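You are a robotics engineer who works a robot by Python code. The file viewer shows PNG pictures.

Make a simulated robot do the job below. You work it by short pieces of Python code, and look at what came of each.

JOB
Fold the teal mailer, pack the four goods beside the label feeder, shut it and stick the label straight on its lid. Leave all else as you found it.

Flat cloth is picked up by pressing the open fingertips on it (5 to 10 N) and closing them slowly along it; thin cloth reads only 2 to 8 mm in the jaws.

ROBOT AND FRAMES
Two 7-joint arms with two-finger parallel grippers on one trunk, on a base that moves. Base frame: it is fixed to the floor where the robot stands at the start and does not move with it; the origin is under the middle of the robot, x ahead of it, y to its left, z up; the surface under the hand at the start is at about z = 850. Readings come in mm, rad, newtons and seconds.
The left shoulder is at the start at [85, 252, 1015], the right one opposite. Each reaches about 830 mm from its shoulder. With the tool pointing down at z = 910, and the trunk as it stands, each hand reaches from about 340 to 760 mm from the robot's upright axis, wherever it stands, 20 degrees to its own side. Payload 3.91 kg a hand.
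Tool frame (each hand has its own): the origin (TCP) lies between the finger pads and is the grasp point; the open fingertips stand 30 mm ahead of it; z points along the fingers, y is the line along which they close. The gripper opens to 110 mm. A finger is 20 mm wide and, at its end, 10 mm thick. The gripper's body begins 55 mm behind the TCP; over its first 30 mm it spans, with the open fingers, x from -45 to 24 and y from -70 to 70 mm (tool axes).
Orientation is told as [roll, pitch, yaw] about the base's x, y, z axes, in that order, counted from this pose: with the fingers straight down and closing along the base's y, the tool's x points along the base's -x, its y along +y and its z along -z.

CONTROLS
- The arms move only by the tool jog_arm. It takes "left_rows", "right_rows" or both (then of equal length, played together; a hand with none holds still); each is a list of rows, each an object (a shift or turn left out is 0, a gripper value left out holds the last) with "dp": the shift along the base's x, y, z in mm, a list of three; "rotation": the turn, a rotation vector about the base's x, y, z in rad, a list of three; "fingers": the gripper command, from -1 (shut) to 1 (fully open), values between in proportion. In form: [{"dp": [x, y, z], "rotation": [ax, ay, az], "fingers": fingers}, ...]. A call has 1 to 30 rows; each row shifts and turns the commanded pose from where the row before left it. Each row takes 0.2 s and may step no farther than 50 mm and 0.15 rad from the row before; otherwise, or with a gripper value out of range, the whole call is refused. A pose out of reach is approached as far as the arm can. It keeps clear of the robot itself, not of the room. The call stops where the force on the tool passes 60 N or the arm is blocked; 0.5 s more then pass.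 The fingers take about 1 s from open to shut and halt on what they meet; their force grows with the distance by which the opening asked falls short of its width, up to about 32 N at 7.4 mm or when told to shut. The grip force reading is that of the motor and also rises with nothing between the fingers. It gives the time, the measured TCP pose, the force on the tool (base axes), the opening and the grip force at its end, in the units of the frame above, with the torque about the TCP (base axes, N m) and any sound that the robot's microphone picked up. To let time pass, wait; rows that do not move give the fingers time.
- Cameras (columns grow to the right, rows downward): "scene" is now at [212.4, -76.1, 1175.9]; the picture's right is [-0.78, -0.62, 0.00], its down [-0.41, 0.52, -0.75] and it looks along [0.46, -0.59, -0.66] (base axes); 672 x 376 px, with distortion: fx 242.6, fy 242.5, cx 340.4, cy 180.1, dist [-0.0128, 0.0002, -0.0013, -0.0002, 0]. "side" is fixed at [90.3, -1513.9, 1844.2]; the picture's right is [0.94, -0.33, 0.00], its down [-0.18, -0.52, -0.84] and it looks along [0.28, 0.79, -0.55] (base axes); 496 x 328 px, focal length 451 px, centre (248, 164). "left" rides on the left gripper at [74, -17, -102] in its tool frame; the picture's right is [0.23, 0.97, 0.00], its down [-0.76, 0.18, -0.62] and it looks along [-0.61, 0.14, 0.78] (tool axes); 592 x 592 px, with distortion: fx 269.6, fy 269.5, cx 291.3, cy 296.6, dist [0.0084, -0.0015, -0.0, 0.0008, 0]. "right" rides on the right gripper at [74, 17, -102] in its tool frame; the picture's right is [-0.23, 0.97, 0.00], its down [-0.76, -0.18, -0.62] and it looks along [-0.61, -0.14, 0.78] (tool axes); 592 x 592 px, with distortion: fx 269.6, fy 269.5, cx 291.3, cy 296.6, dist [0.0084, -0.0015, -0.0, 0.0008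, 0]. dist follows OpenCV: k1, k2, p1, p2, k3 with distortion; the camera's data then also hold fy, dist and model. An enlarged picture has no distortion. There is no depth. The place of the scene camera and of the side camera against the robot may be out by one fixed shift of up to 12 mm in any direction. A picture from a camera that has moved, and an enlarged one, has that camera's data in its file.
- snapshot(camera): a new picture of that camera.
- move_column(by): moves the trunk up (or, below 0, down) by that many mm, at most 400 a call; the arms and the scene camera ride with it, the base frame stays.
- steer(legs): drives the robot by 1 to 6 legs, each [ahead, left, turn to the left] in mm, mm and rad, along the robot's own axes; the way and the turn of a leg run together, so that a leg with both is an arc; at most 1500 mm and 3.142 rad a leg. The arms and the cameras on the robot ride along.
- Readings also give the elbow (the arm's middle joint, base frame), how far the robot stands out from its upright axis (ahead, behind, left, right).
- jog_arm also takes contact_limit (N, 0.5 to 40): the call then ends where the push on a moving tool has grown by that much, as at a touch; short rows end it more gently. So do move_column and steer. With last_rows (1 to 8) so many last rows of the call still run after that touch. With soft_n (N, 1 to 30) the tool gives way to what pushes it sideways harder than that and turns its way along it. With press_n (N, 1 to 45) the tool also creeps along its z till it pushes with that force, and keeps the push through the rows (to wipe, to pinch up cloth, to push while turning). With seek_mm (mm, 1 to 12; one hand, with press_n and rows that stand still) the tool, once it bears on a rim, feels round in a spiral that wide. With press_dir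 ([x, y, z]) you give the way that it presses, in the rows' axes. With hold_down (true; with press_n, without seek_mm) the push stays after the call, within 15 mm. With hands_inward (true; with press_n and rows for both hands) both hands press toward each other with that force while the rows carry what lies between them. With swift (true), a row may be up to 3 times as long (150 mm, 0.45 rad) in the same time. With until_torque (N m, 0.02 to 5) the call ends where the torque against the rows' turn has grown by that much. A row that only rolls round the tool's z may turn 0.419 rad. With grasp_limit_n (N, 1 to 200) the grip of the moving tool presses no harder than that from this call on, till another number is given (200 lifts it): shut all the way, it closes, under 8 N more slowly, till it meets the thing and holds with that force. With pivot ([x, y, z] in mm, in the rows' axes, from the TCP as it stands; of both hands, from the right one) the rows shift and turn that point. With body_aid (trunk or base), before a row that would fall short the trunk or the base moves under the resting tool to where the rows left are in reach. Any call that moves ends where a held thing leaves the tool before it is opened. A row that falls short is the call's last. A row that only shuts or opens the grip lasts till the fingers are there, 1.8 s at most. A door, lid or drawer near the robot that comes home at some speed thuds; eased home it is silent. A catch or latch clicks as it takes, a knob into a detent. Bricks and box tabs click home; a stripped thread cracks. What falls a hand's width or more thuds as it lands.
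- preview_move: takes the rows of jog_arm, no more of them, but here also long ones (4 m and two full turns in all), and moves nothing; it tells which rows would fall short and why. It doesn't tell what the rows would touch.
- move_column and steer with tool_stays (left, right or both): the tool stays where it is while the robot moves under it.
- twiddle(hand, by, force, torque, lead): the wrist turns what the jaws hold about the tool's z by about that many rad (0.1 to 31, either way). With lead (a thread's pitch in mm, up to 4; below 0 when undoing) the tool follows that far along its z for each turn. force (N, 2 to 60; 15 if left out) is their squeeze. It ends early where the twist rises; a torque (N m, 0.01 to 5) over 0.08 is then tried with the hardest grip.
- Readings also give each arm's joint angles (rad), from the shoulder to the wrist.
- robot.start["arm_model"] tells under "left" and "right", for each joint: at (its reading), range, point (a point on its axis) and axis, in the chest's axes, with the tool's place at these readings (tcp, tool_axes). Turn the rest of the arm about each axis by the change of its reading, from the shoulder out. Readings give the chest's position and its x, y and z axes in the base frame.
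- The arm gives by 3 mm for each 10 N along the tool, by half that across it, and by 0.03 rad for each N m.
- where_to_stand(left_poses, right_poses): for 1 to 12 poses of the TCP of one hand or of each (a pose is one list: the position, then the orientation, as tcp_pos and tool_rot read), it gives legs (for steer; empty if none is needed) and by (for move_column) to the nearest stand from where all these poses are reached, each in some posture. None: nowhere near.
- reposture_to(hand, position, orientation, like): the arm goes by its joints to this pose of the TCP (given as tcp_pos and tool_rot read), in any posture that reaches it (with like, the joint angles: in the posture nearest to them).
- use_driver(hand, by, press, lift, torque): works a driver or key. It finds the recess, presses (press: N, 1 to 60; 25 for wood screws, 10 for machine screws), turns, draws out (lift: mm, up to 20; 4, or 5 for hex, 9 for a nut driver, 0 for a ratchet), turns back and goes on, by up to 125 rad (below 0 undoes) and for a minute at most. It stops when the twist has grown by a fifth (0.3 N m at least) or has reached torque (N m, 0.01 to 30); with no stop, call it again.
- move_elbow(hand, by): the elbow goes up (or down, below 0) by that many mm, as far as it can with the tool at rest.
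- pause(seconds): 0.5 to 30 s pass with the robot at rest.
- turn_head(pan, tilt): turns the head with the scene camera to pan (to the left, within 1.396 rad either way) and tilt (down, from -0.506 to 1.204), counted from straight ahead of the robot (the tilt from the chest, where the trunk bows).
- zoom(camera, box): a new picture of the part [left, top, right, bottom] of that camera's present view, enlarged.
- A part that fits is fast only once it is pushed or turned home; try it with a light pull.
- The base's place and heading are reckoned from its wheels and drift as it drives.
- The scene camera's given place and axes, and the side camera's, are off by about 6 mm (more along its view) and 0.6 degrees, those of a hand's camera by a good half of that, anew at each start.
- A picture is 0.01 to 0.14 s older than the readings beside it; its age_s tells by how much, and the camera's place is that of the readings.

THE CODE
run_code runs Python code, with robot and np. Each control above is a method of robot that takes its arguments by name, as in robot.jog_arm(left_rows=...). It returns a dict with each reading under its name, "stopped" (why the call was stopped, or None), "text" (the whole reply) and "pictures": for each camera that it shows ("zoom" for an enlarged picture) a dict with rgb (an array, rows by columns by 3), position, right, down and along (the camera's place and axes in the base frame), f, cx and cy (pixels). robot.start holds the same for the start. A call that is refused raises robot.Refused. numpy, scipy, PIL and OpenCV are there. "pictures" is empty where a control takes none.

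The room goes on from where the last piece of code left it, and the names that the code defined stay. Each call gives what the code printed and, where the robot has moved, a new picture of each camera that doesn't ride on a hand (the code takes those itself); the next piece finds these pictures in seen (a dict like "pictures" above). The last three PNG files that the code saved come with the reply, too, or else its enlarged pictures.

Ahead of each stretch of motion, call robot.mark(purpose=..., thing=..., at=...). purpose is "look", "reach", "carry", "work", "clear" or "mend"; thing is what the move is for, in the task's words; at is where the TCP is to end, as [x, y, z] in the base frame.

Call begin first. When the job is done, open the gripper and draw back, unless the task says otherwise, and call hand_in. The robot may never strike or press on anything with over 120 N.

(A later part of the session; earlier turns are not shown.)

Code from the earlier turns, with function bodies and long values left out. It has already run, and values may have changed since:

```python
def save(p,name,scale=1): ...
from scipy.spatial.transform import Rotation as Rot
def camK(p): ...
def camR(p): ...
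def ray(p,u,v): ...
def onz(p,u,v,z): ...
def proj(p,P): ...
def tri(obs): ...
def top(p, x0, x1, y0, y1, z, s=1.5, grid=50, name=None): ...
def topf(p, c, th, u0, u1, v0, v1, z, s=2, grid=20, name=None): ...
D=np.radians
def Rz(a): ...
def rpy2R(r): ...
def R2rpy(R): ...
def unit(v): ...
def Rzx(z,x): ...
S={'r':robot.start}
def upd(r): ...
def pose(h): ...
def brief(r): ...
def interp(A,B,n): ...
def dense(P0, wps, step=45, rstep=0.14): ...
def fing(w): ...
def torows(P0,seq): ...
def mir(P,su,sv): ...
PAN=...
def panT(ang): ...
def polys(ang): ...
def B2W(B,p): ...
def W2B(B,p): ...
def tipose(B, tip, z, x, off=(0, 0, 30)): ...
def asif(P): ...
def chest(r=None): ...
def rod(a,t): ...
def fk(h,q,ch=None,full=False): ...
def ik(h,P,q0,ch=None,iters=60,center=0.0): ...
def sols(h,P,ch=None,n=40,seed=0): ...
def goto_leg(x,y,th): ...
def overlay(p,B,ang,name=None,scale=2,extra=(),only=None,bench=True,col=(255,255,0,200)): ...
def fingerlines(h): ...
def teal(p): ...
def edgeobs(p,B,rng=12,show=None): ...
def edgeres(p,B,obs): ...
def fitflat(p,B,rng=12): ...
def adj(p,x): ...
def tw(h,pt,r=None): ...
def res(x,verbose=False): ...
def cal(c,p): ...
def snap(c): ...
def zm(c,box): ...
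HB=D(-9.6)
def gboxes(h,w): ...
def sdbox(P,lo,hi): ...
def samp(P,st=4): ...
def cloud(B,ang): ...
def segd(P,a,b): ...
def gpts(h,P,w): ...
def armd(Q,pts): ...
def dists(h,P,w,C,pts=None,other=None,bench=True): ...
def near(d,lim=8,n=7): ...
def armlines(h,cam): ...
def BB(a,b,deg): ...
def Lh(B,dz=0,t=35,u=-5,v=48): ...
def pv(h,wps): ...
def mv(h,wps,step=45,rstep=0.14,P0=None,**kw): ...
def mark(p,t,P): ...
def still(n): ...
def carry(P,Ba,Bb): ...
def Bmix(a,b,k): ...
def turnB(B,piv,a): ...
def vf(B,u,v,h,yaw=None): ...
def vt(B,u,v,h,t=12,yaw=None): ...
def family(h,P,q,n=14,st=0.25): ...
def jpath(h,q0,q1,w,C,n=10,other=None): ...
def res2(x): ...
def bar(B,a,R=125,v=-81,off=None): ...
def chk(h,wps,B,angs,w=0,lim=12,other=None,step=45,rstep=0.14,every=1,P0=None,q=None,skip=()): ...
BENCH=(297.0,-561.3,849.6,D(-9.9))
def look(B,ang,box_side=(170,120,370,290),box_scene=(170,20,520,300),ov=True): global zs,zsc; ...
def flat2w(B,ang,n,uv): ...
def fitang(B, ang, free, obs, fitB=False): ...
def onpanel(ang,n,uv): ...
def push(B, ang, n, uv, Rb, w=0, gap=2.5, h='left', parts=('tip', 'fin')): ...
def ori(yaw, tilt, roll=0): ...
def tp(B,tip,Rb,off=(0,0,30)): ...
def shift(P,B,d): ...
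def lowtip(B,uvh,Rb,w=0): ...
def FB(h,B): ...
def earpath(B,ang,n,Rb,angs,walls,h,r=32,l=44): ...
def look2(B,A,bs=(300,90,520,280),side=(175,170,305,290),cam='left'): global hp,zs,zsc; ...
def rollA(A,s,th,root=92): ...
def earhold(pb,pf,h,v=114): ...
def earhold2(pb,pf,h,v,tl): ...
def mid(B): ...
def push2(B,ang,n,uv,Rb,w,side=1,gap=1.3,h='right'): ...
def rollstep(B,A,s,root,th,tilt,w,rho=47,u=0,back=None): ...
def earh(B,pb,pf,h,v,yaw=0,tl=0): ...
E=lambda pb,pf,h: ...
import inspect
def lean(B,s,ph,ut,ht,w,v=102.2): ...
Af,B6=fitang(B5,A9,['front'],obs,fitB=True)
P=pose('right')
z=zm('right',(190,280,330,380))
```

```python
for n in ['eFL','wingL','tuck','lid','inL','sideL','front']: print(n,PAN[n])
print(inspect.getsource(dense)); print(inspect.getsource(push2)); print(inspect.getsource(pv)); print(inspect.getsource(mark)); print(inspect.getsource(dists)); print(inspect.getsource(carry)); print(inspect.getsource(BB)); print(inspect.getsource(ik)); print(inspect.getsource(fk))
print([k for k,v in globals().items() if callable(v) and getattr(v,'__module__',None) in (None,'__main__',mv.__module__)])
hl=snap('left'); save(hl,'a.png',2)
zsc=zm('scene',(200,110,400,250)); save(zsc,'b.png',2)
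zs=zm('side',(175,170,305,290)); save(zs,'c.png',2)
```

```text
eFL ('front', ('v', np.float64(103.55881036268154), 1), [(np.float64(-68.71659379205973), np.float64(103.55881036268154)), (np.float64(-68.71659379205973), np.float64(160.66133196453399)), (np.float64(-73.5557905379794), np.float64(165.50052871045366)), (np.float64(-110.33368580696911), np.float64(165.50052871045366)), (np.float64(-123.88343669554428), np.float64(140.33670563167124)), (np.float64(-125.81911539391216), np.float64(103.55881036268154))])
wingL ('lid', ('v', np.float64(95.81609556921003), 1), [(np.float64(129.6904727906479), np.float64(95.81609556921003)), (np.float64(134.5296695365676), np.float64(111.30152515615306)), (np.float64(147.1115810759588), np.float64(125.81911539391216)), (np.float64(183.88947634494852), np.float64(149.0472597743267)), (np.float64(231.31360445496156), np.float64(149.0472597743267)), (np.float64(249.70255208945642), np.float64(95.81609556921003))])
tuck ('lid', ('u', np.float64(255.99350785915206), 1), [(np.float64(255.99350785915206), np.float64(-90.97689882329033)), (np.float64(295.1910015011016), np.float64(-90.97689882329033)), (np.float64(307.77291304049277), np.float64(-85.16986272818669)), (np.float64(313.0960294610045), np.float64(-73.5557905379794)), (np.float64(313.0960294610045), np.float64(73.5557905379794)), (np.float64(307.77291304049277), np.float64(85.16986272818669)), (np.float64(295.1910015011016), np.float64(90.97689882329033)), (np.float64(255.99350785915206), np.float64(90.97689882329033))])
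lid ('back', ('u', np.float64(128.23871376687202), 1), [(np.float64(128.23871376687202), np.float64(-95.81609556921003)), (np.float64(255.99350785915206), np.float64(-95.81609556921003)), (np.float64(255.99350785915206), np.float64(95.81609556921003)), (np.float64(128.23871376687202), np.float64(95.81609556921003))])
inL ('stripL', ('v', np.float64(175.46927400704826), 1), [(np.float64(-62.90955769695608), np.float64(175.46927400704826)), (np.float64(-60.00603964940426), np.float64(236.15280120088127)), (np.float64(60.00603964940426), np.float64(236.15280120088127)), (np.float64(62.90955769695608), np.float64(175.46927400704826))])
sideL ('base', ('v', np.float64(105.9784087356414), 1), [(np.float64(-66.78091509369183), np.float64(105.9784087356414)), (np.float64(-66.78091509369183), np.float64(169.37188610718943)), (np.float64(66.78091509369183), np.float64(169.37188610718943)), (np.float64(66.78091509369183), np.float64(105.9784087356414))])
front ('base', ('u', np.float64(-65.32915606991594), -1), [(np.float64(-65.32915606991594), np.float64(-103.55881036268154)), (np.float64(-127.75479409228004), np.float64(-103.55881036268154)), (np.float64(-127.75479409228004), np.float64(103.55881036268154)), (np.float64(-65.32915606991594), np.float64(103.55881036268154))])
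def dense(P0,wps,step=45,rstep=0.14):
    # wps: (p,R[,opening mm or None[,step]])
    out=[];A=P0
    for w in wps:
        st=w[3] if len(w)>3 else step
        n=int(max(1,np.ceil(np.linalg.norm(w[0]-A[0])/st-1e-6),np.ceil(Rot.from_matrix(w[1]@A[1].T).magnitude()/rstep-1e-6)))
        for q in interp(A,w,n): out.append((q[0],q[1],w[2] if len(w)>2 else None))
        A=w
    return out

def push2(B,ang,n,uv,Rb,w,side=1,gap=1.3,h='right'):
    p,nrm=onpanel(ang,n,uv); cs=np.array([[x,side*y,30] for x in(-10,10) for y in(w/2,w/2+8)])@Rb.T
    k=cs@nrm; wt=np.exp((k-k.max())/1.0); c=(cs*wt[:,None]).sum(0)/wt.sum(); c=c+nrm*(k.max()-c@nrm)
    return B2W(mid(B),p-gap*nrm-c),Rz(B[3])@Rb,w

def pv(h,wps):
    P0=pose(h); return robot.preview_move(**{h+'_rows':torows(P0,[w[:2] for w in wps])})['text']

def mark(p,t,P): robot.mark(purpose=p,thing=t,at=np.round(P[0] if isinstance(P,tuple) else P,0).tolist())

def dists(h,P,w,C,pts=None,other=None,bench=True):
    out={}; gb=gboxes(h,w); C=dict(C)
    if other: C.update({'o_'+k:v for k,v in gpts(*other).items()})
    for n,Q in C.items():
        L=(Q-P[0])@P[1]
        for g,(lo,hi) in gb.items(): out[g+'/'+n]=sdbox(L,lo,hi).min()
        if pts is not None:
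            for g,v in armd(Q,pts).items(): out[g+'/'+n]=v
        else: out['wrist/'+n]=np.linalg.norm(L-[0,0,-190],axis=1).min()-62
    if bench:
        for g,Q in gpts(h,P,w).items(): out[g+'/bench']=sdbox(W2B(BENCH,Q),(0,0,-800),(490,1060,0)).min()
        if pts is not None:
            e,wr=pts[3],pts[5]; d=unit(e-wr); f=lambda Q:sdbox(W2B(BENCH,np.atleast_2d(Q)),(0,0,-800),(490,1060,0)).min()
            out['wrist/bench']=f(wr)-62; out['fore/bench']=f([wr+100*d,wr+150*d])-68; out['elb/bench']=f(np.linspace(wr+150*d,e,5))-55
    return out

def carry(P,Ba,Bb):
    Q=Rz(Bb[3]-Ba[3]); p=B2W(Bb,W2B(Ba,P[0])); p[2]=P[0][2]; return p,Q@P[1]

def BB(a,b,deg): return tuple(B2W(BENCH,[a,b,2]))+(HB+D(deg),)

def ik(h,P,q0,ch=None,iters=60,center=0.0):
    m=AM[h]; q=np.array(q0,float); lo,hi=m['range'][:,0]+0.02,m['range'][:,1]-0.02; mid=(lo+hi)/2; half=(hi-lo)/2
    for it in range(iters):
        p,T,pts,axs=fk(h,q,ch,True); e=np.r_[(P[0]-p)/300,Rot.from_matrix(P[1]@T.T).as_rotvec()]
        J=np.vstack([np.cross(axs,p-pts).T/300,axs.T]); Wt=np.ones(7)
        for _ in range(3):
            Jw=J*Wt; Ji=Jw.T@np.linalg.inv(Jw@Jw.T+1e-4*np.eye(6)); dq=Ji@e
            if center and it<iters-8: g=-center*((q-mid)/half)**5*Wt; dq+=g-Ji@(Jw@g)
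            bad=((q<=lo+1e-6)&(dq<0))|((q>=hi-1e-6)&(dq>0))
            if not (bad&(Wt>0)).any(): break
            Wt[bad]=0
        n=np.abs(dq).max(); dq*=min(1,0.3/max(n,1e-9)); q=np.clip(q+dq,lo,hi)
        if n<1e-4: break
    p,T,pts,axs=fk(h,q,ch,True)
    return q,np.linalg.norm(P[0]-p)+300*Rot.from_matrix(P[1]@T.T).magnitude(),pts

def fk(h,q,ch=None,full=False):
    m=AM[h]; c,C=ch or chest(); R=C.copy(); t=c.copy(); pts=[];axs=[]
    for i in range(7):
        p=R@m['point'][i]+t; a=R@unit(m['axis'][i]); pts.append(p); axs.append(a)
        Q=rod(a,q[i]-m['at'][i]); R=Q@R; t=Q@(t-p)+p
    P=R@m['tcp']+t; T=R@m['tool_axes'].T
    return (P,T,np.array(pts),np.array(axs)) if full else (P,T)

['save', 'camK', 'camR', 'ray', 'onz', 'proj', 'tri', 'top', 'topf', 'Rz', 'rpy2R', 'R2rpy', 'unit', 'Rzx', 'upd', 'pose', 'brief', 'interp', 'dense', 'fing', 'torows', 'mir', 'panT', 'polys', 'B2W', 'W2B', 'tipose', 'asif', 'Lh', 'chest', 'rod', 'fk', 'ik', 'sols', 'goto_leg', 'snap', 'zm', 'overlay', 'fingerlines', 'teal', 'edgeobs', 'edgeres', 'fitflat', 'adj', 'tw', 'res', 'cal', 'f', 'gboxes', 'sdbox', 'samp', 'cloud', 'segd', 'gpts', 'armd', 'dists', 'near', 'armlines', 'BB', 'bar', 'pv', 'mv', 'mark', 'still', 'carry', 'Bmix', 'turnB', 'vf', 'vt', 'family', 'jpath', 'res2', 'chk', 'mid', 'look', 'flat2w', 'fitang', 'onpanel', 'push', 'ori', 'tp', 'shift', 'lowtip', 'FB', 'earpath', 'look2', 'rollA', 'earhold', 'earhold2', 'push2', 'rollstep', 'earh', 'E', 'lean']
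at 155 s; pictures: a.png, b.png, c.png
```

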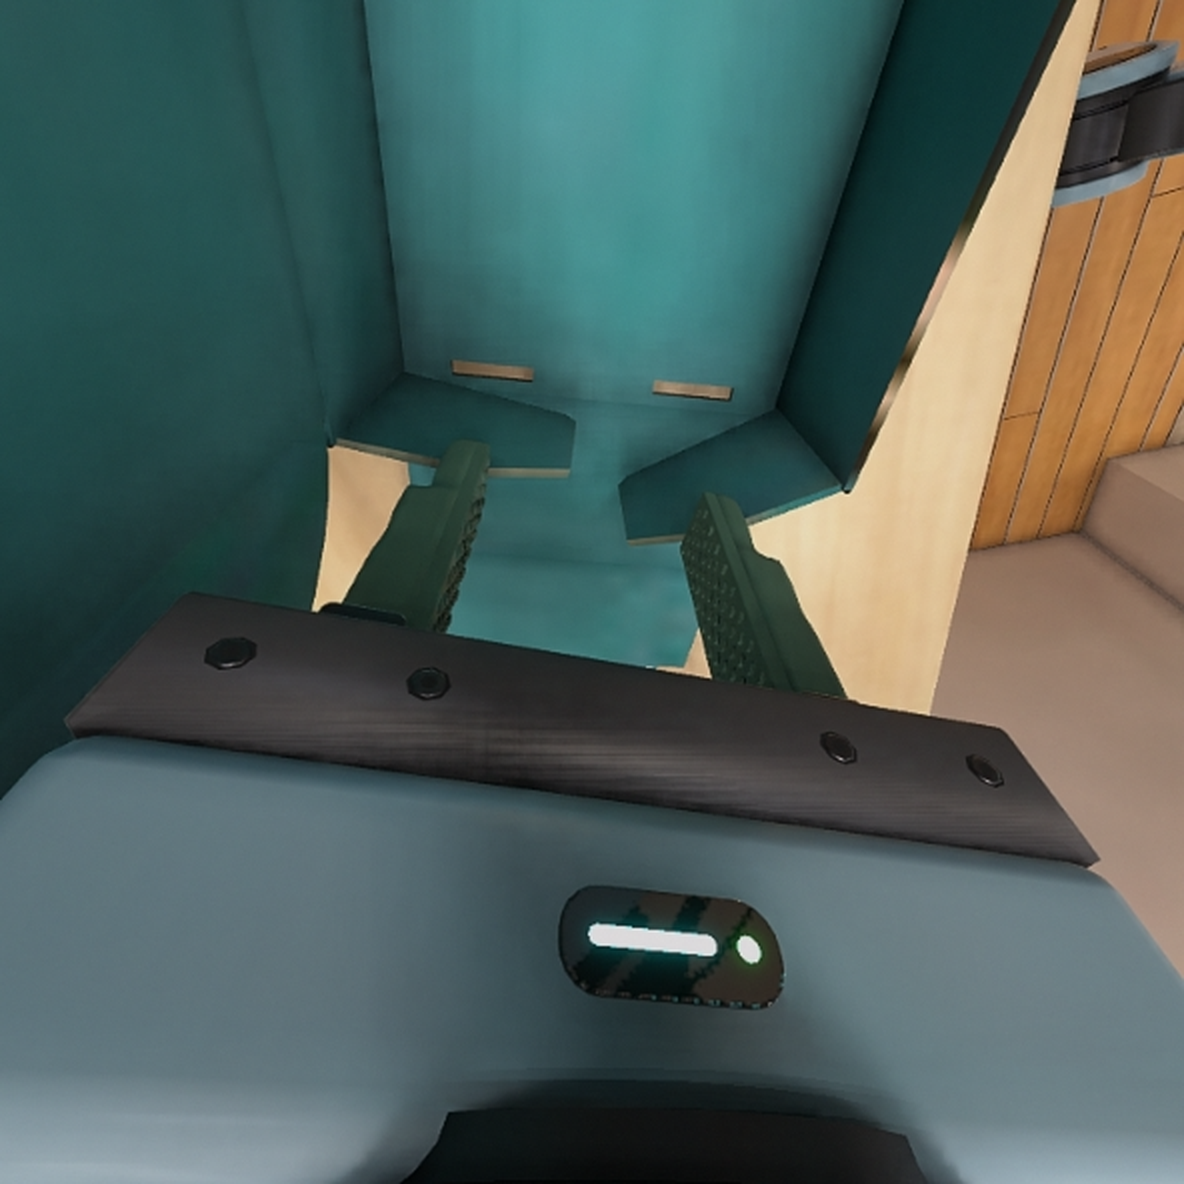

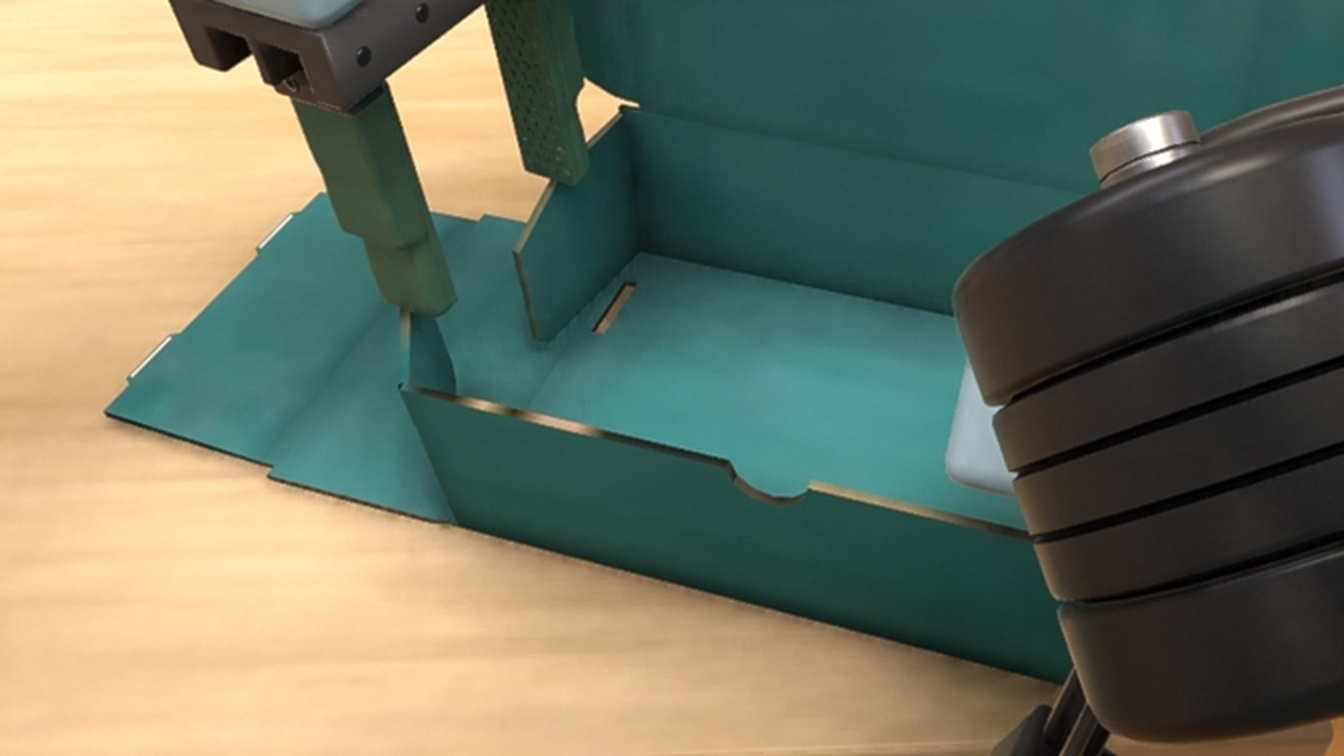

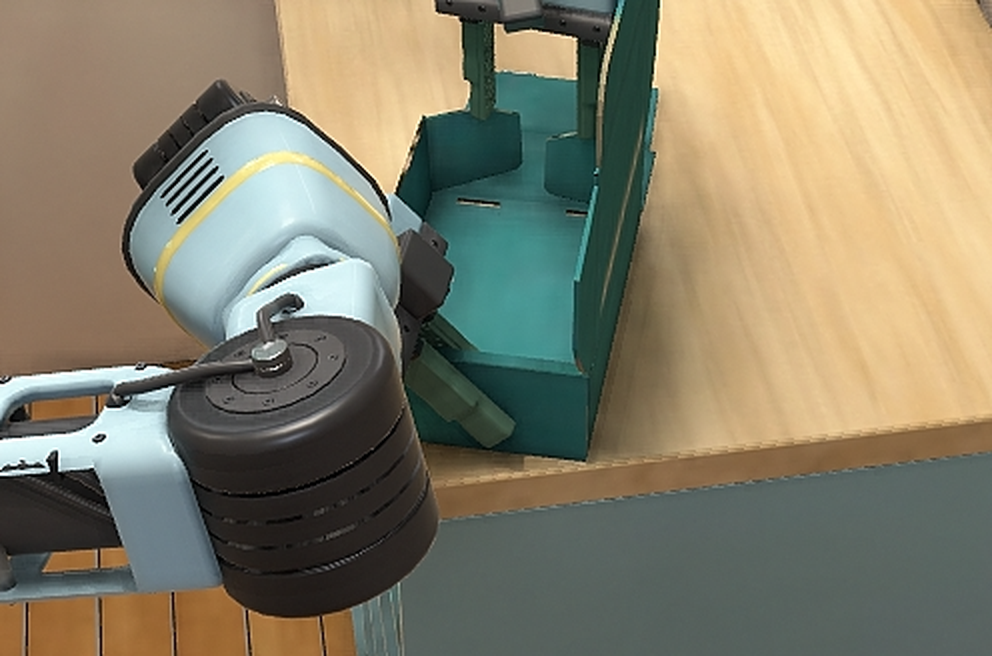

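```python
AR={'back':89,'front':89,'lid':0,'tuck':-2,'eFR':90,'eBR':90,'sideR':90,'stripR':90,'inR':90,'eFL':62,'eBL':80}
obs=[(hl,2,'base',(64,103.6),(403,372)),(hl,2,'base',(-64,103.6),(778,408)),(hl,2,'front',(-127.8,103.6),(846,490)),(hl,2,'back',(128.2,103.6),(333,442)),
(hl,2,'eFL',(-110.3,165.5),(628,542)),(hl,2,'eBL',(110.3,165.5),(570,473)),
(zsc,2,'inL',(-60,236.2),(106,413)),(zsc,2,'inL',(60,236.2),(324,194)),(zsc,2,'sideL',(-66.8,169.4),(268,476)),(zsc,2,'front',(-127.8,103.6),(402,386)),(zsc,2,'base',(-65.3,103.6),(455,524)),(zs,2,'sideR',(66.8,-106),(586,459)),
(zsc,2,'eBL',(110.3,165.5),(516,252))]
AR,B6=fitang(B6,AR,['front','back','eFL','eBL'],obs,fitB=True); print(np.round(B6[:3],1),np.degrees(B6[3]))
overlay(zsc,B6,AR,'a.png',2,bench=False); overlay(hl,B6,AR,'b.png',1.5,bench=False,only=['base','eFL','eBL','front','back','sideL'])
for h in('left','right'):
    P=pose(h); print(h,'tip',W2B(B6,P[0]+P[1]@[0,0,30]).round(1),np.degrees(Rot.from_matrix((Rz(B6[3])@(ori(0,45,0) if h=='right' else ori(90,0,0))).T@P[1]).as_rotvec()).round(1))
def mv2(wl,wr,PL=None,PR=None,step=45,rstep=0.14,**kw):
    PL=PL or pose('left'); PR=PR or pose('right')
    rl=torows(PL,dense(PL,wl,step,rstep)); rr=torows(PR,dense(PR,wr,step,rstep)); n=max(len(rl),len(rr)); assert n<=30,n
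    return brief(robot.jog_arm(left_rows=rl+still(n-len(rl)),right_rows=rr+still(n-len(rr)),**kw))
print(still(1))
```

```text
{'back': 88.2, 'front': 89.4, 'lid': 0, 'tuck': -2, 'eFR': 90, 'eBR': 90, 'sideR': 90, 'stripR': 90, 'inR': 90, 'eFL': 57.5, 'eBL': 81.2} res 10.0
[ 423.7 -454.8  852. ] -29.667980248993675
left tip [ -1.7 115.6  59.1] [ 0.2 -0.2  7.6]
right tip [  21.4 -104.3   16. ] [0.2 1.6 0. ]
[{'dp': [0, 0, 0]}]
at 155 s; pictures: a.png, b.png
```

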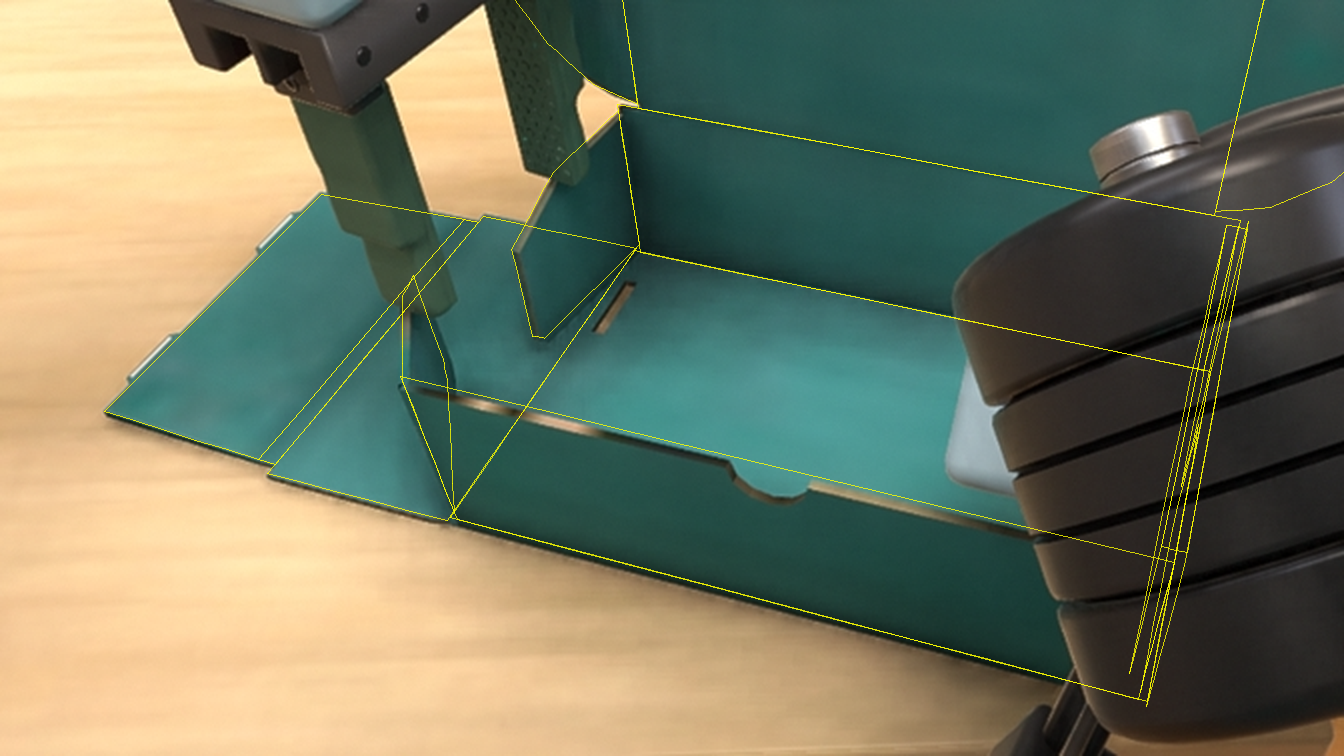

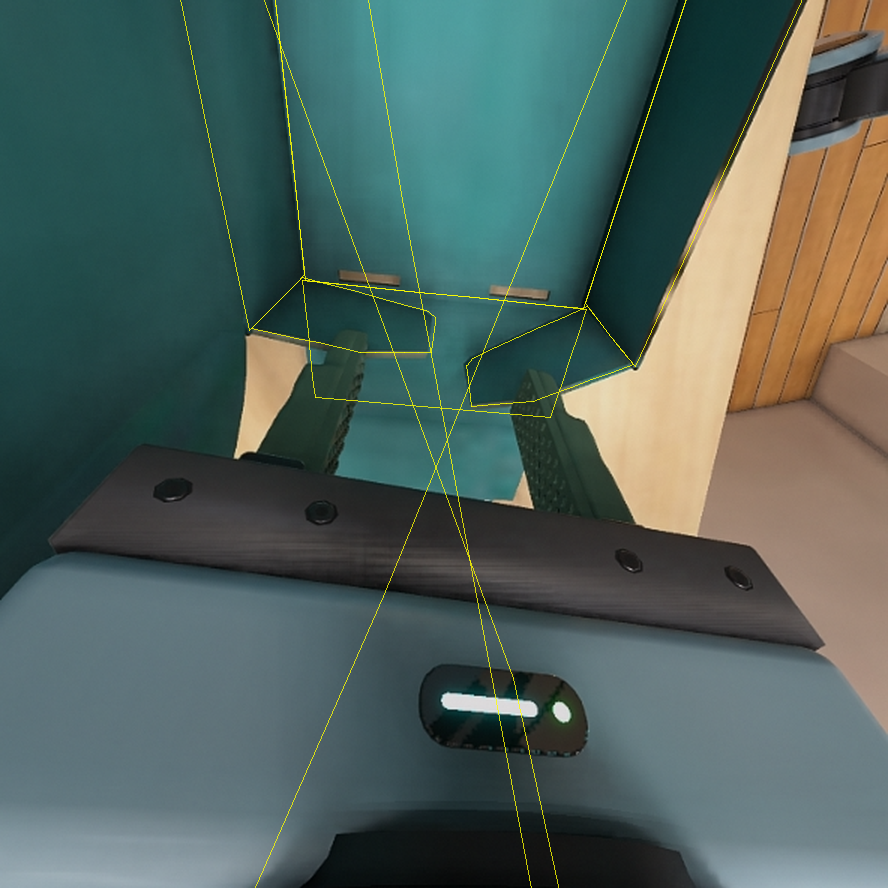

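```python
Rb=ori(90,0,0)
WL=[(*tp(B6,(-1,121,68),ori(85,0,0)),50),(*tp(B6,(0,146,63),Rb),40),(*tp(B6,(0,151,50),Rb),40),(*tp(B6,(0,146,38),Rb),40),(*tp(B6,(0,90,38),Rb),40,14)]
Pm=pose('left'); PLc=(Pm[0]+[0,0,-1.6],Pm[1])
oth=('right',pose('right'),9)
chk('left',WL[:4],B6,AR,w=57,lim=14,P0=PLc,other=oth)
chk('left',[(*tp(B6,(0,80,38),Rb),40)],B6,{**AR,'eFL':136,'eBL':136},w=40,lim=20,P0=tp(B6,(0,82,38),Rb),other=oth)
```

```text
1 [ -1. 121.  68.] q [2.7, 0.4, -1.9, 1.5, -1.1, 1.5, -1.0]  tip-/eBL:8 tip+/eFL:9 body/wingL:9 body/lid:13
2 [  0. 146.  63.] q [2.7, 0.4, -2.0, 1.5, -1.1, 1.5, -1.0]  body/wingL:10 tip+/eFL:12
3 [ -0. 151.  50.] q [2.6, 0.4, -2.0, 1.5, -1.1, 1.4, -1.0]  tip+/eFL:7 body/wingL:10
4 [  0. 146.  38.] q [2.6, 0.4, -2.0, 1.5, -1.1, 1.4, -1.0]  tip+/eFL:3 body/wingL:9 fin+/eFL:11
1 [ 0. 80. 38.] q [2.6, 0.3, -2.0, 1.5, -1.1, 1.4, -0.8]  tip+/eFL:3 tip-/eBL:3 fin+/eFL:7 fin-/eBL:7 body/lid:9 body/wingL:9
at 155 s; pictures: none, as the robot has not moved
```

```python
mark('work','left ears of the mailer',tp(B6,(0,77,38),Rb))
Pr=pose('right')
r=mv2(WL,[(Pr[0]+[0,0,7],Pr[1],None,2.5)],PL=PLc,PR=Pr,step=20)
r=mv('left',[(*tp(B6,(0,72,38),Rb),40)],P0=WL[-1][:2],step=3,contact_limit=5)
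P=pose('left'); print('tip',W2B(B6,P[0]+P[1]@[0,0,30]).round(1),FB('left',B6),FB('right',B6))
AE={**AR,'eFL':135,'eBL':135}
hl=snap('left'); overlay(hl,B6,AE,'b.png',1.5,bench=False,only=['base','eFL','eBL','front','back','sideL'])
```

```text
t 157.6 stopped: None
  left [468.8, -376.5, 918.7] [0.0, 0.004, 1.048] F [-0.6, 1.3, 1.6] T [0.03, 0.04, -0.04] w 39.5 g 0.1 el [345.5, -99.0, 1143.6] q [2.62, 0.32, -1.93, 1.5, -1.13, 1.4, -0.85]
  right [372.6, -545.6, 890.1] [-0.009, -0.755, -0.516] F [-2.5, -3.6, 16.5] T [0.64, 1.0, 0.26] w 9.4 g 8.7 el [233.3, -781.6, 1102.0] q [2.47, 0.43, -1.82, 2.22, 1.07, -1.72, 2.13]
  > left joints allow a turn about the tool's z of: [2.094, -4.014]
  > right joints allow a turn about the tool's z of: [1.047, -5.236]
t 159.2 stopped: None
  left [459.7, -393.5, 919.2] [0.0, 0.002, 1.048] F [0.8, 0.9, 0.6] T [0.06, -0.03, 0.01] w 39.5 g 0.0 el [342.4, -108.8, 1149.0] q [2.64, 0.28, -1.94, 1.49, -1.1, 1.39, -0.83]
  right [372.6, -545.6, 890.1] [-0.008, -0.757, -0.516] F [-2.3, -3.1, 15.8] T [0.61, 0.99, 0.17] w 9.4 g 8.9 el [233.4, -778.9, 1100.2] q [2.48, 0.43, -1.81, 2.22, 1.08, -1.73, 2.13]
  > left joints allow a turn about the tool's z of: [2.269, -4.014]
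tip [ 0.9 71.1 37.2] [0.2 1.2 0.6] [-0.5 -3.8 15.8]
at 159 s; pictures: scene, side, b.png
```

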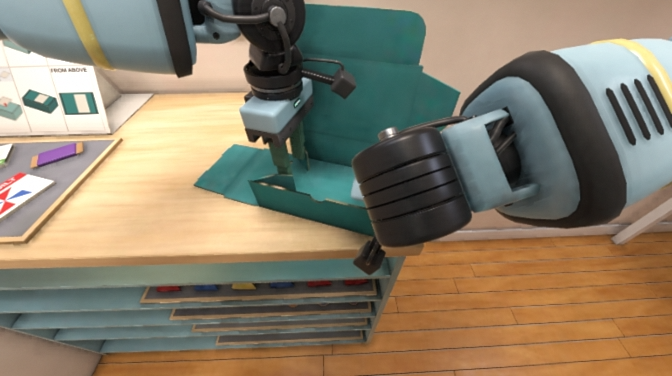

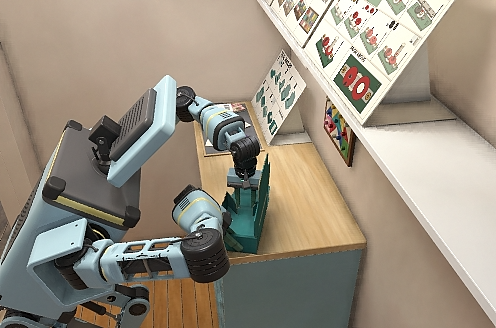

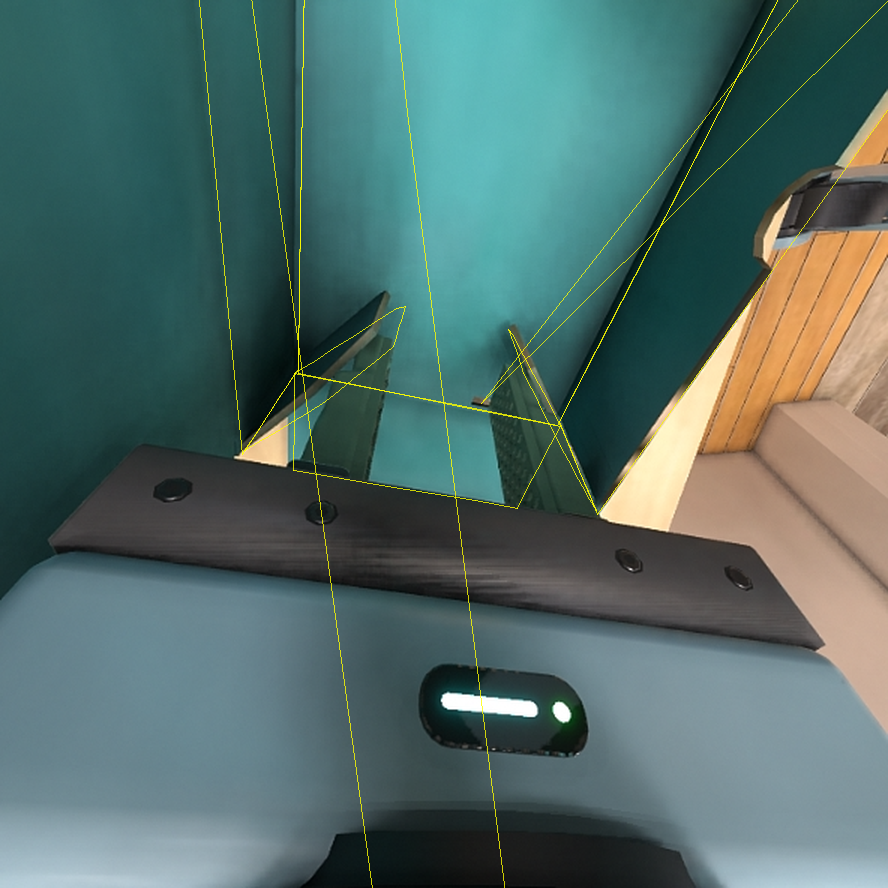

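```python
def Bup(B,dz): return (B[0],B[1],B[2]+dz,B[3])
def rigid(P,Ba,Bb): return B2W(Bb,W2B(Ba,P[0])),Rz(Bb[3]-Ba[3])@P[1]
def rob(): x,y,t=S['r']['robot x, y, heading']; return (x,y,0,t)
def reframe(B,Ra,Rb_): p=B2W(Rb_,W2B(Ra,np.array(B[:3]))); return (p[0],p[1],B[2],B[3]+Rb_[3]-Ra[3])
p=B2W(BENCH,[-390,460,0]); ROB7=(p[0],p[1],0,HB); B7=BB(130,410,0); B7=(B7[0],B7[1],852,B7[3])
Bv=reframe(B7,ROB7,rob()); print(np.round(ROB7,2),np.round(B7,2),np.round(Bv,2))
LIFT=65; Bvu=Bup(Bv,LIFT)
AE={**AR,'eFL':145,'eBL':145}; AL={**AR,'eFL':92,'eBL':92}
PLe=tp(B6,(-2,72,38),ori(90,0,0)); PRg=lean(B6,'R',45,22,18,9,104)[:2]
qR=chk('right',[rigid(PRg,B6,Bvu)],Bvu,AE,w=9,lim=0,every=9)
qL=chk('left',[rigid(PLe,B6,Bvu)],Bvu,AE,w=53,lim=0,every=9)
def flapway(B,Bu):
    Rf=lambda t:ori(-90,t,-90)
    W=[(*tp(Bu,(-1,118,42),ori(90,0,0)),40),(*tp(Bu,(0,190,36),ori(90,0,0)@Rz(D(35))),15),(*tp(Bu,(0,262,14),ori(-90,28,-90-20)),2),(*tp(Bu,(0,262,-16),Rf(48)),2),(*tp(Bu,(0,236,-24),Rf(50)),2)]
    return W
W1=flapway(Bv,Bvu)
for w_ in W1: print(np.round(Rz(-Bv[3])@w_[1][:,0],2),np.round(Rz(-Bv[3])@w_[1][:,2],2))
qL2=chk('left',W1,Bvu,AL,w=53,lim=16,P0=rigid(PLe,B6,Bvu),q=qL,other=('right',rigid(PRg,B6,Bvu),9))
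```

```text
[ -8.11 -41.1    0.    -0.17] [ 4.9556e+02 -1.7976e+02  8.5200e+02 -1.7000e-01] [ 4.1464e+02 -4.9168e+02  8.5200e+02 -1.7000e-01]
3 [  22. -104.   18.] q [2.6, 0.7, -1.8, 2.3, 1.1, -1.4, 1.6]  body/inR:-1 body/stripR:-1 body/sideR:-1
3 [-2. 72. 38.] q [2.8, 0.2, -1.9, 1.5, -1.0, 1.5, -0.4]  tip+/eFL:-0
[-0. -1.  0.] [ 0.  0. -1.]
[-0.57 -0.82  0.  ] [ 0.  0. -1.]
[-0.94 -0.3   0.16] [ 0.   -0.47 -0.88]
[-1. -0. -0.] [ 0.   -0.74 -0.67]
[-1. -0. -0.] [ 0.   -0.77 -0.64]
1 [-2. 95. 40.] q [2.8, 0.3, -1.9, 1.5, -1.0, 1.5, -0.5]  tip-/eBL:-3 tip+/eFL:-3 fin-/eBL:5 fin+/eFL:6 body/lid:11 body/wingL:11
2 [ -1. 118.  42.] q [2.8, 0.3, -1.9, 1.6, -1.0, 1.5, -0.5]  tip+/eFL:6 tip-/eBL:6 fin-/eBL:9 fin+/eFL:9 body/lid:10 body/wingL:10
3 [ -1. 132.  41.] q [2.8, 0.4, -1.9, 1.6, -1.0, 1.5, -0.6]  body/wingL:8 body/lid:15
4 [ -1. 147.  40.] q [2.8, 0.4, -1.9, 1.6, -1.0, 1.5, -0.7]  body/wingL:7
5 [ -0. 161.  38.] q [2.8, 0.5, -1.9, 1.6, -1.0, 1.5, -0.9]  body/wingL:9
6 [ -0. 176.  37.] q [2.8, 0.5, -1.9, 1.7, -1.1, 1.5, -1.0]  body/wingL:14
7 [ -0. 190.  36.] q [2.8, 0.5, -1.9, 1.7, -1.1, 1.5, -1.1]  
8 [  1. 202.  32.] q [2.7, 0.6, -1.8, 1.7, -1.1, 1.5, -1.2]  
9 [  1. 214.  28.] q [2.7, 0.7, -1.8, 1.8, -1.1, 1.4, -1.4]  
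10 [  1. 226.  24.] q [2.7, 0.8, -1.8, 1.8, -1.1, 1.4, -1.5]  
11 [  1. 238.  21.] q [2.6, 0.9, -1.8, 1.8, -1.1, 1.4, -1.7]  
12 [  1. 250.  17.] q [2.6, 0.9, -1.7, 1.8, -1.0, 1.4, -1.8]  
13 [ -0. 262.  14.] q [2.5, 1.0, -1.7, 1.8, -1.0, 1.3, -2.0]  
14 [  0. 262.   6.] q [2.5, 1.0, -1.7, 1.8, -1.0, 1.3, -2.2]  
15 [  0. 262.  -1.] q [2.4, 1.1, -1.7, 1.8, -0.9, 1.2, -2.3]  
16 [  0. 262.  -9.] q [2.4, 1.1, -1.6, 1.8, -0.9, 1.2, -2.5]  
17 [ -0. 262. -16.] q [2.3, 1.1, -1.6, 1.8, -0.8, 1.1, -2.6]  
18 [ -0. 236. -24.] q [2.3, 1.1, -1.6, 1.8, -0.8, 1.1, -2.6]  tip-/inL:7 fin-/inL:10
at 159 s; pictures: none, as the robot has not moved
```

```python
def raiseL(B,A):
    out=[]
    for al,dz,tl in [(4,LIFT,50),(16,42,50),(30,18,50),(44,0,50),(58,0,48),(70,0,46),(82,0,45),(91,0,45)]:
        an={**A,'sideL':al}; Bx=Bup(B,dz)
        P=push(mid(Bx),an,'inL',(0,175.5+46),ori(-90,tl,-90),2,1.3,'left'); out.append(((*P,2),an,Bx))
    return out
def rollL(B,A):
    out=[]
    for th,tl,bk in [(15,45,None),(30,44,113),(45,42,113),(60,36,113),(75,29,112),(90,21,111),(103,13,110),(114,6,110),(124,0,110),(133,0,110),(141,0,110)]:
        out.append(rollstep(B,A,'L',90.5,th,tl,2 if bk is None else None,rho=45,back=bk))
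    return out
q=qL2; Pp=W1[-1][:2]
for W,an,Bx in raiseL(Bv,AL):
    q=chk('left',[W],Bx,an,w=2,lim=10,P0=Pp,q=q,every=9); Pp=W[:2]; print('      world tip z',round((W[0]+W[1]@[0,0,30])[2]-852))
for W,an in rollL(Bv,AL):
    q=chk('left',[W],Bv,an,w=W[2],lim=10,P0=Pp,q=q,every=9,other=('right',rigid(PRg,B6,Bv),9)); Pp=W[:2]; print('      w',W[2],'outer tip',W2B(Bv,W[0]+W[1]@[0,W[2]/2,30]).round(0))
q=chk('left',[lean(Bv,'L',45,33,26,14,101.6)],Bv,{**AL,'sideL':90,'stripL':50,'inL':122},w=14,lim=14,P0=Pp,q=q,every=2,other=('right',rigid(PRg,B6,Bv),9),skip=('tip','fin'))
```

```text
1 [ -0. 229. -14.] q [2.3, 1.1, -1.6, 1.8, -0.8, 1.1, -2.6]  tip-/inL:2 fin-/inL:5
      world tip z 51
1 [ -0. 226.  14.] q [2.3, 1.1, -1.6, 1.8, -0.8, 1.1, -2.6]  tip-/inL:2 fin-/inL:7
      world tip z 56
1 [  0. 215.  45.] q [2.3, 1.1, -1.6, 1.8, -0.8, 1.1, -2.5]  tip-/inL:2 fin-/inL:9
      world tip z 63
1 [  0. 197.  70.] q [2.3, 1.0, -1.6, 1.8, -0.8, 1.0, -2.5]  tip-/inL:2 fin-/inL:10
      world tip z 70
1 [ -0. 175.  89.] q [2.4, 1.0, -1.6, 1.8, -0.8, 1.0, -2.4]  tip-/inL:2
      world tip z 89
1 [ -0. 154. 100.] q [2.4, 0.9, -1.6, 1.8, -0.9, 1.0, -2.3]  tip-/inL:2
      world tip z 100
1 [  0. 130. 106.] q [2.4, 0.8, -1.6, 1.8, -0.9, 1.0, -2.3]  tip-/inL:2
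      world tip z 106
1 [  0. 112. 107.] q [2.5, 0.8, -1.6, 1.8, -0.9, 1.0, -2.2]  tip-/inL:1 tip+/inL:9
      world tip z 107
1 [  0. 100. 106.] q [2.5, 0.8, -1.6, 1.8, -0.9, 1.0, -2.2]  tip-/inL:1 tip+/inL:6
      w 2 outer tip [  0. 101. 105.]
1 [  0. 100.  90.] q [2.4, 0.8, -1.7, 1.8, -0.9, 1.0, -2.2]  tip-/inL:1
      w 35.75 outer tip [  0. 113.  78.]
1 [ 0. 94. 80.] q [2.4, 0.7, -1.7, 1.8, -1.0, 1.0, -2.2]  tip-/inL:0 tip+/stripL:8 tip+/sideL:8
      w 50.75 outer tip [ -0. 113.  63.]
1 [ 0. 89. 72.] q [2.5, 0.7, -1.7, 1.8, -1.0, 1.0, -2.1]  tip-/inL:0 tip+/sideL:8
      w 58.5 outer tip [ -0. 113.  55.]
1 [-0. 86. 65.] q [2.5, 0.6, -1.8, 1.8, -1.0, 1.1, -2.1]  tip-/inL:0 tip+/sideL:7
      w 60.5 outer tip [  0. 112.  50.]
1 [ 0. 84. 57.] q [2.6, 0.5, -1.8, 1.7, -1.1, 1.2, -2.0]  tip-/inL:1 tip+/sideL:6 tip+/eFL:10 tip+/eBL:10
      w 58.5 outer tip [  0. 111.  46.]
1 [ 0. 83. 51.] q [2.6, 0.4, -1.8, 1.7, -1.1, 1.2, -2.0]  tip-/inL:1 tip+/sideL:4 tip+/eFL:8 tip+/eBL:9 tip+/stripL:9
      w 54.75 outer tip [  0. 110.  44.]
1 [ 0. 84. 45.] q [2.6, 0.3, -1.9, 1.6, -1.1, 1.3, -2.0]  tip-/inL:1 tip+/sideL:5 tip+/stripL:7 fin+/stripL:8 fin+/sideL:8 tip+/eFL:9
      w 51.5 outer tip [  0. 110.  43.]
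1 [ 0. 86. 41.] q [2.7, 0.3, -1.9, 1.6, -1.1, 1.4, -1.9]  tip-/inL:2 tip+/sideL:5 tip+/stripL:5 fin+/stripL:5 fin+/sideL:5 tip+/eFL:9
      w 48.0 outer tip [  0. 110.  41.]
1 [-0. 88. 34.] q [2.7, 0.3, -1.9, 1.6, -1.1, 1.4, -1.9]  tip-/inL:2 tip+/sideL:4 fin+/sideL:5 fin+/stripL:5 tip+/stripL:6 tip+/eFL:8
      w 43.75 outer tip [  0. 110.  34.]
1 [ 0. 90. 30.] q [2.6, 0.3, -1.9, 1.6, -1.1, 1.4, -1.9]  tip-/inL:2 tip+/sideL:4 fin+/sideL:5 fin+/stripL:5 tip+/eFL:9 tip+/eBL:9
      w 39.5 outer tip [ -0. 110.  30.]
2 [12. 94. 27.] q [2.7, 0.3, -2.0, 1.8, -1.4, 1.2, -1.7]  
4 [23. 98. 25.] q [2.8, 0.3, -2.1, 2.0, -1.7, 1.1, -1.5]  
6 [ 33. 102.  26.] q [2.8, 0.3, -2.2, 2.1, -2.0, 1.1, -1.1]  body/stripL:2 body/inL:2 body/sideL:6 body/eFL:10
at 159 s; pictures: none, as the robot has not moved
```

```python
PL0=tp(B6,(0,72,38),ori(90,0,0)); Pr=pose('right')
r=mv2([(*tp(B6,(-2.5,72,38),ori(90,0,0)),46),(*tp(B6,(-2.5,72,38),ori(90,0,0)),53)],[(Pr[0]+[0,0,4.2],Pr[1],None,2.2)],PL=PL0,PR=Pr)
print(FB('left',B6),FB('right',B6))
PLe=tp(B6,(-2.5,72,38),ori(90,0,0)); PRg=pose('right'); print(W2B(B6,PRg[0]+PRg[1]@[0,0,30]).round(1),np.degrees(Rot.from_matrix((Rz(B6[3])@ori(0,45,0)).T@PRg[1]).as_rotvec()).round(1))
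hl=snap('left'); overlay(hl,B6,AE,'b.png',1.5,bench=False,only=['base','eFL','eBL','front','back','sideL'])
z=zm('right',(190,280,330,380)); save(z,'a.png',1.0)
```

```text
t 159.9 stopped: None
  left [458.9, -390.3, 918.2] [-0.002, 0.002, 1.048] F [0.0, 1.0, 1.0] T [0.02, -0.02, 0.01] w 52.5 g 0.1 el [338.2, -107.1, 1152.6] q [2.64, 0.28, -1.94, 1.51, -1.1, 1.39, -0.82]
  right [373.8, -547.7, 892.0] [-0.009, -0.763, -0.513] F [-3.4, 1.7, 8.1] T [0.41, 0.66, 0.16] w 9.5 g 9.2 el [233.4, -778.9, 1100.2] q [2.48, 0.42, -1.81, 2.23, 1.08, -1.73, 2.13]
  > left joints allow a turn about the tool's z of: [2.269, -4.014]
  > right joints allow a turn about the tool's z of: [1.047, -5.236]
[-0.5  0.9  1. ] [-3.8 -0.2  8.1]
[  23.3 -105.6   18.3] [ 0.3  1.3 -0.2]
at 160 s; pictures: scene, side, b.png, a.png
```

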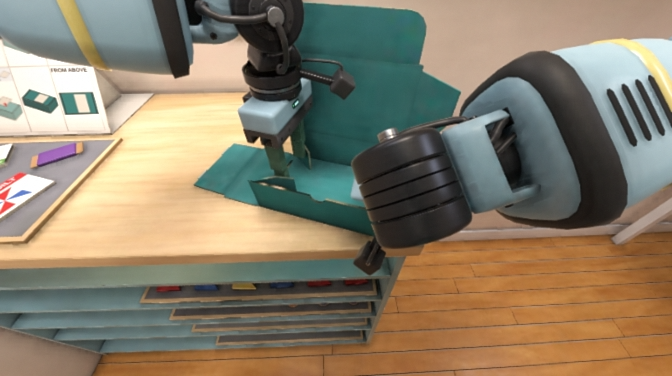

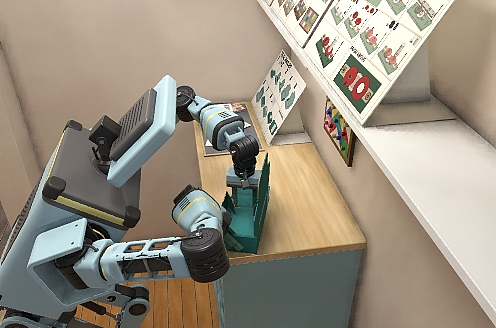

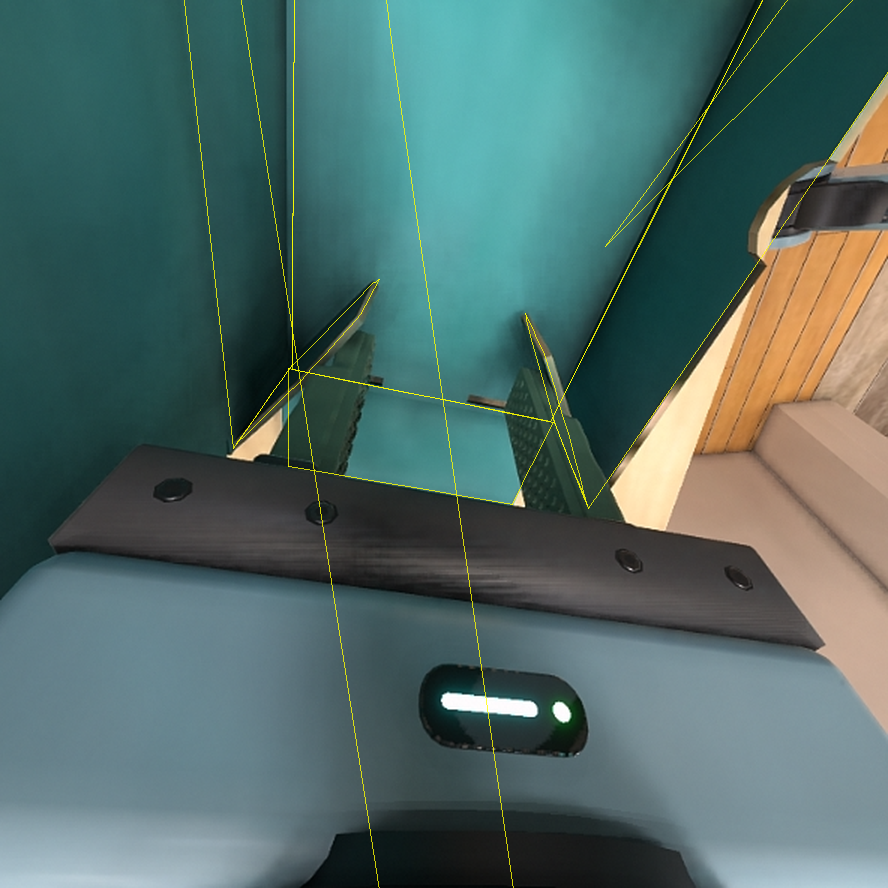

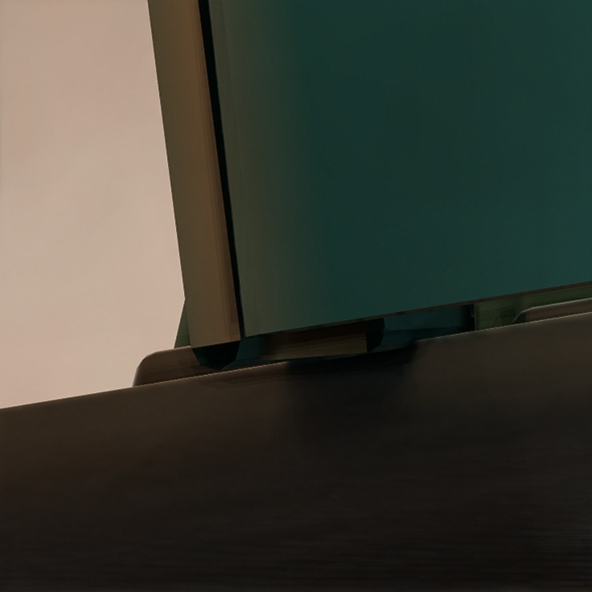

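```python
def Blerp(Ba,Bb,k,kz=None): 
    B=np.array(Ba)*(1-k)+np.array(Bb)*k
    if kz is not None: B[2]=Ba[2]*(1-kz)+Bb[2]*kz
    return tuple(B)
ks=[(0,0),(0,0),(0,0.12),(0.03,0.3),(0.12,0.55),(0.28,0.78),(0.47,0.93),(0.66,1),(0.82,1),(0.94,1),(1,1)]
Bs=[Blerp(B6,Bvu,*k) for k in ks]
PRg=lean(B6,'R',45,23.3,17.0,9,105.0)[:2]
mark('carry','mailer',rigid(PRg,B6,Bup(B7,LIFT)))
r=mv2([rigid(PLe,B6,B) for B in Bs],[rigid(PRg,B6,B) for B in Bs],PL=PLe,PR=PRg,grasp_limit_n=200)
print(FB('left',Bv),FB('right',Bv))
for h in('left','right'):
    P=pose(h); print(h,W2B(Bvu,P[0]+P[1]@[0,0,30]).round(1))
look2(Bvu,AE,bs=(170,0,500,260),side=(160,140,310,290))
```

```text
t 162.6 stopped: None
  left [426.8, -420.1, 983.1] [0.004, 0.001, 1.405] F [-0.1, -0.1, 0.3] T [0.0, -0.01, -0.05] w 52.5 g 0.2 el [335.1, -130.3, 1169.6] q [2.69, 0.22, -1.79, 1.47, -1.07, 1.54, -0.39]
  right [400.4, -595.9, 952.1] [-0.013, -0.786, -0.167] F [-0.9, -0.4, 1.1] T [0.06, 0.03, -0.01] w 9.0 g 32.0 el [163.5, -860.7, 1112.3] q [2.57, 0.74, -1.74, 2.26, 1.06, -1.44, 1.58]
  > left joints allow a turn about the tool's z of: [2.618, -3.491]
  > right joints allow a turn about the tool's z of: [1.745, -4.712]
[-0.1 -0.1  0.3] [-0.8 -0.5  1.1]
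left [-0.  72.6 36.1]
right [  24.5 -105.5   13.9]
at 163 s; pictures: scene, side, a.png, b.png, c.png
```

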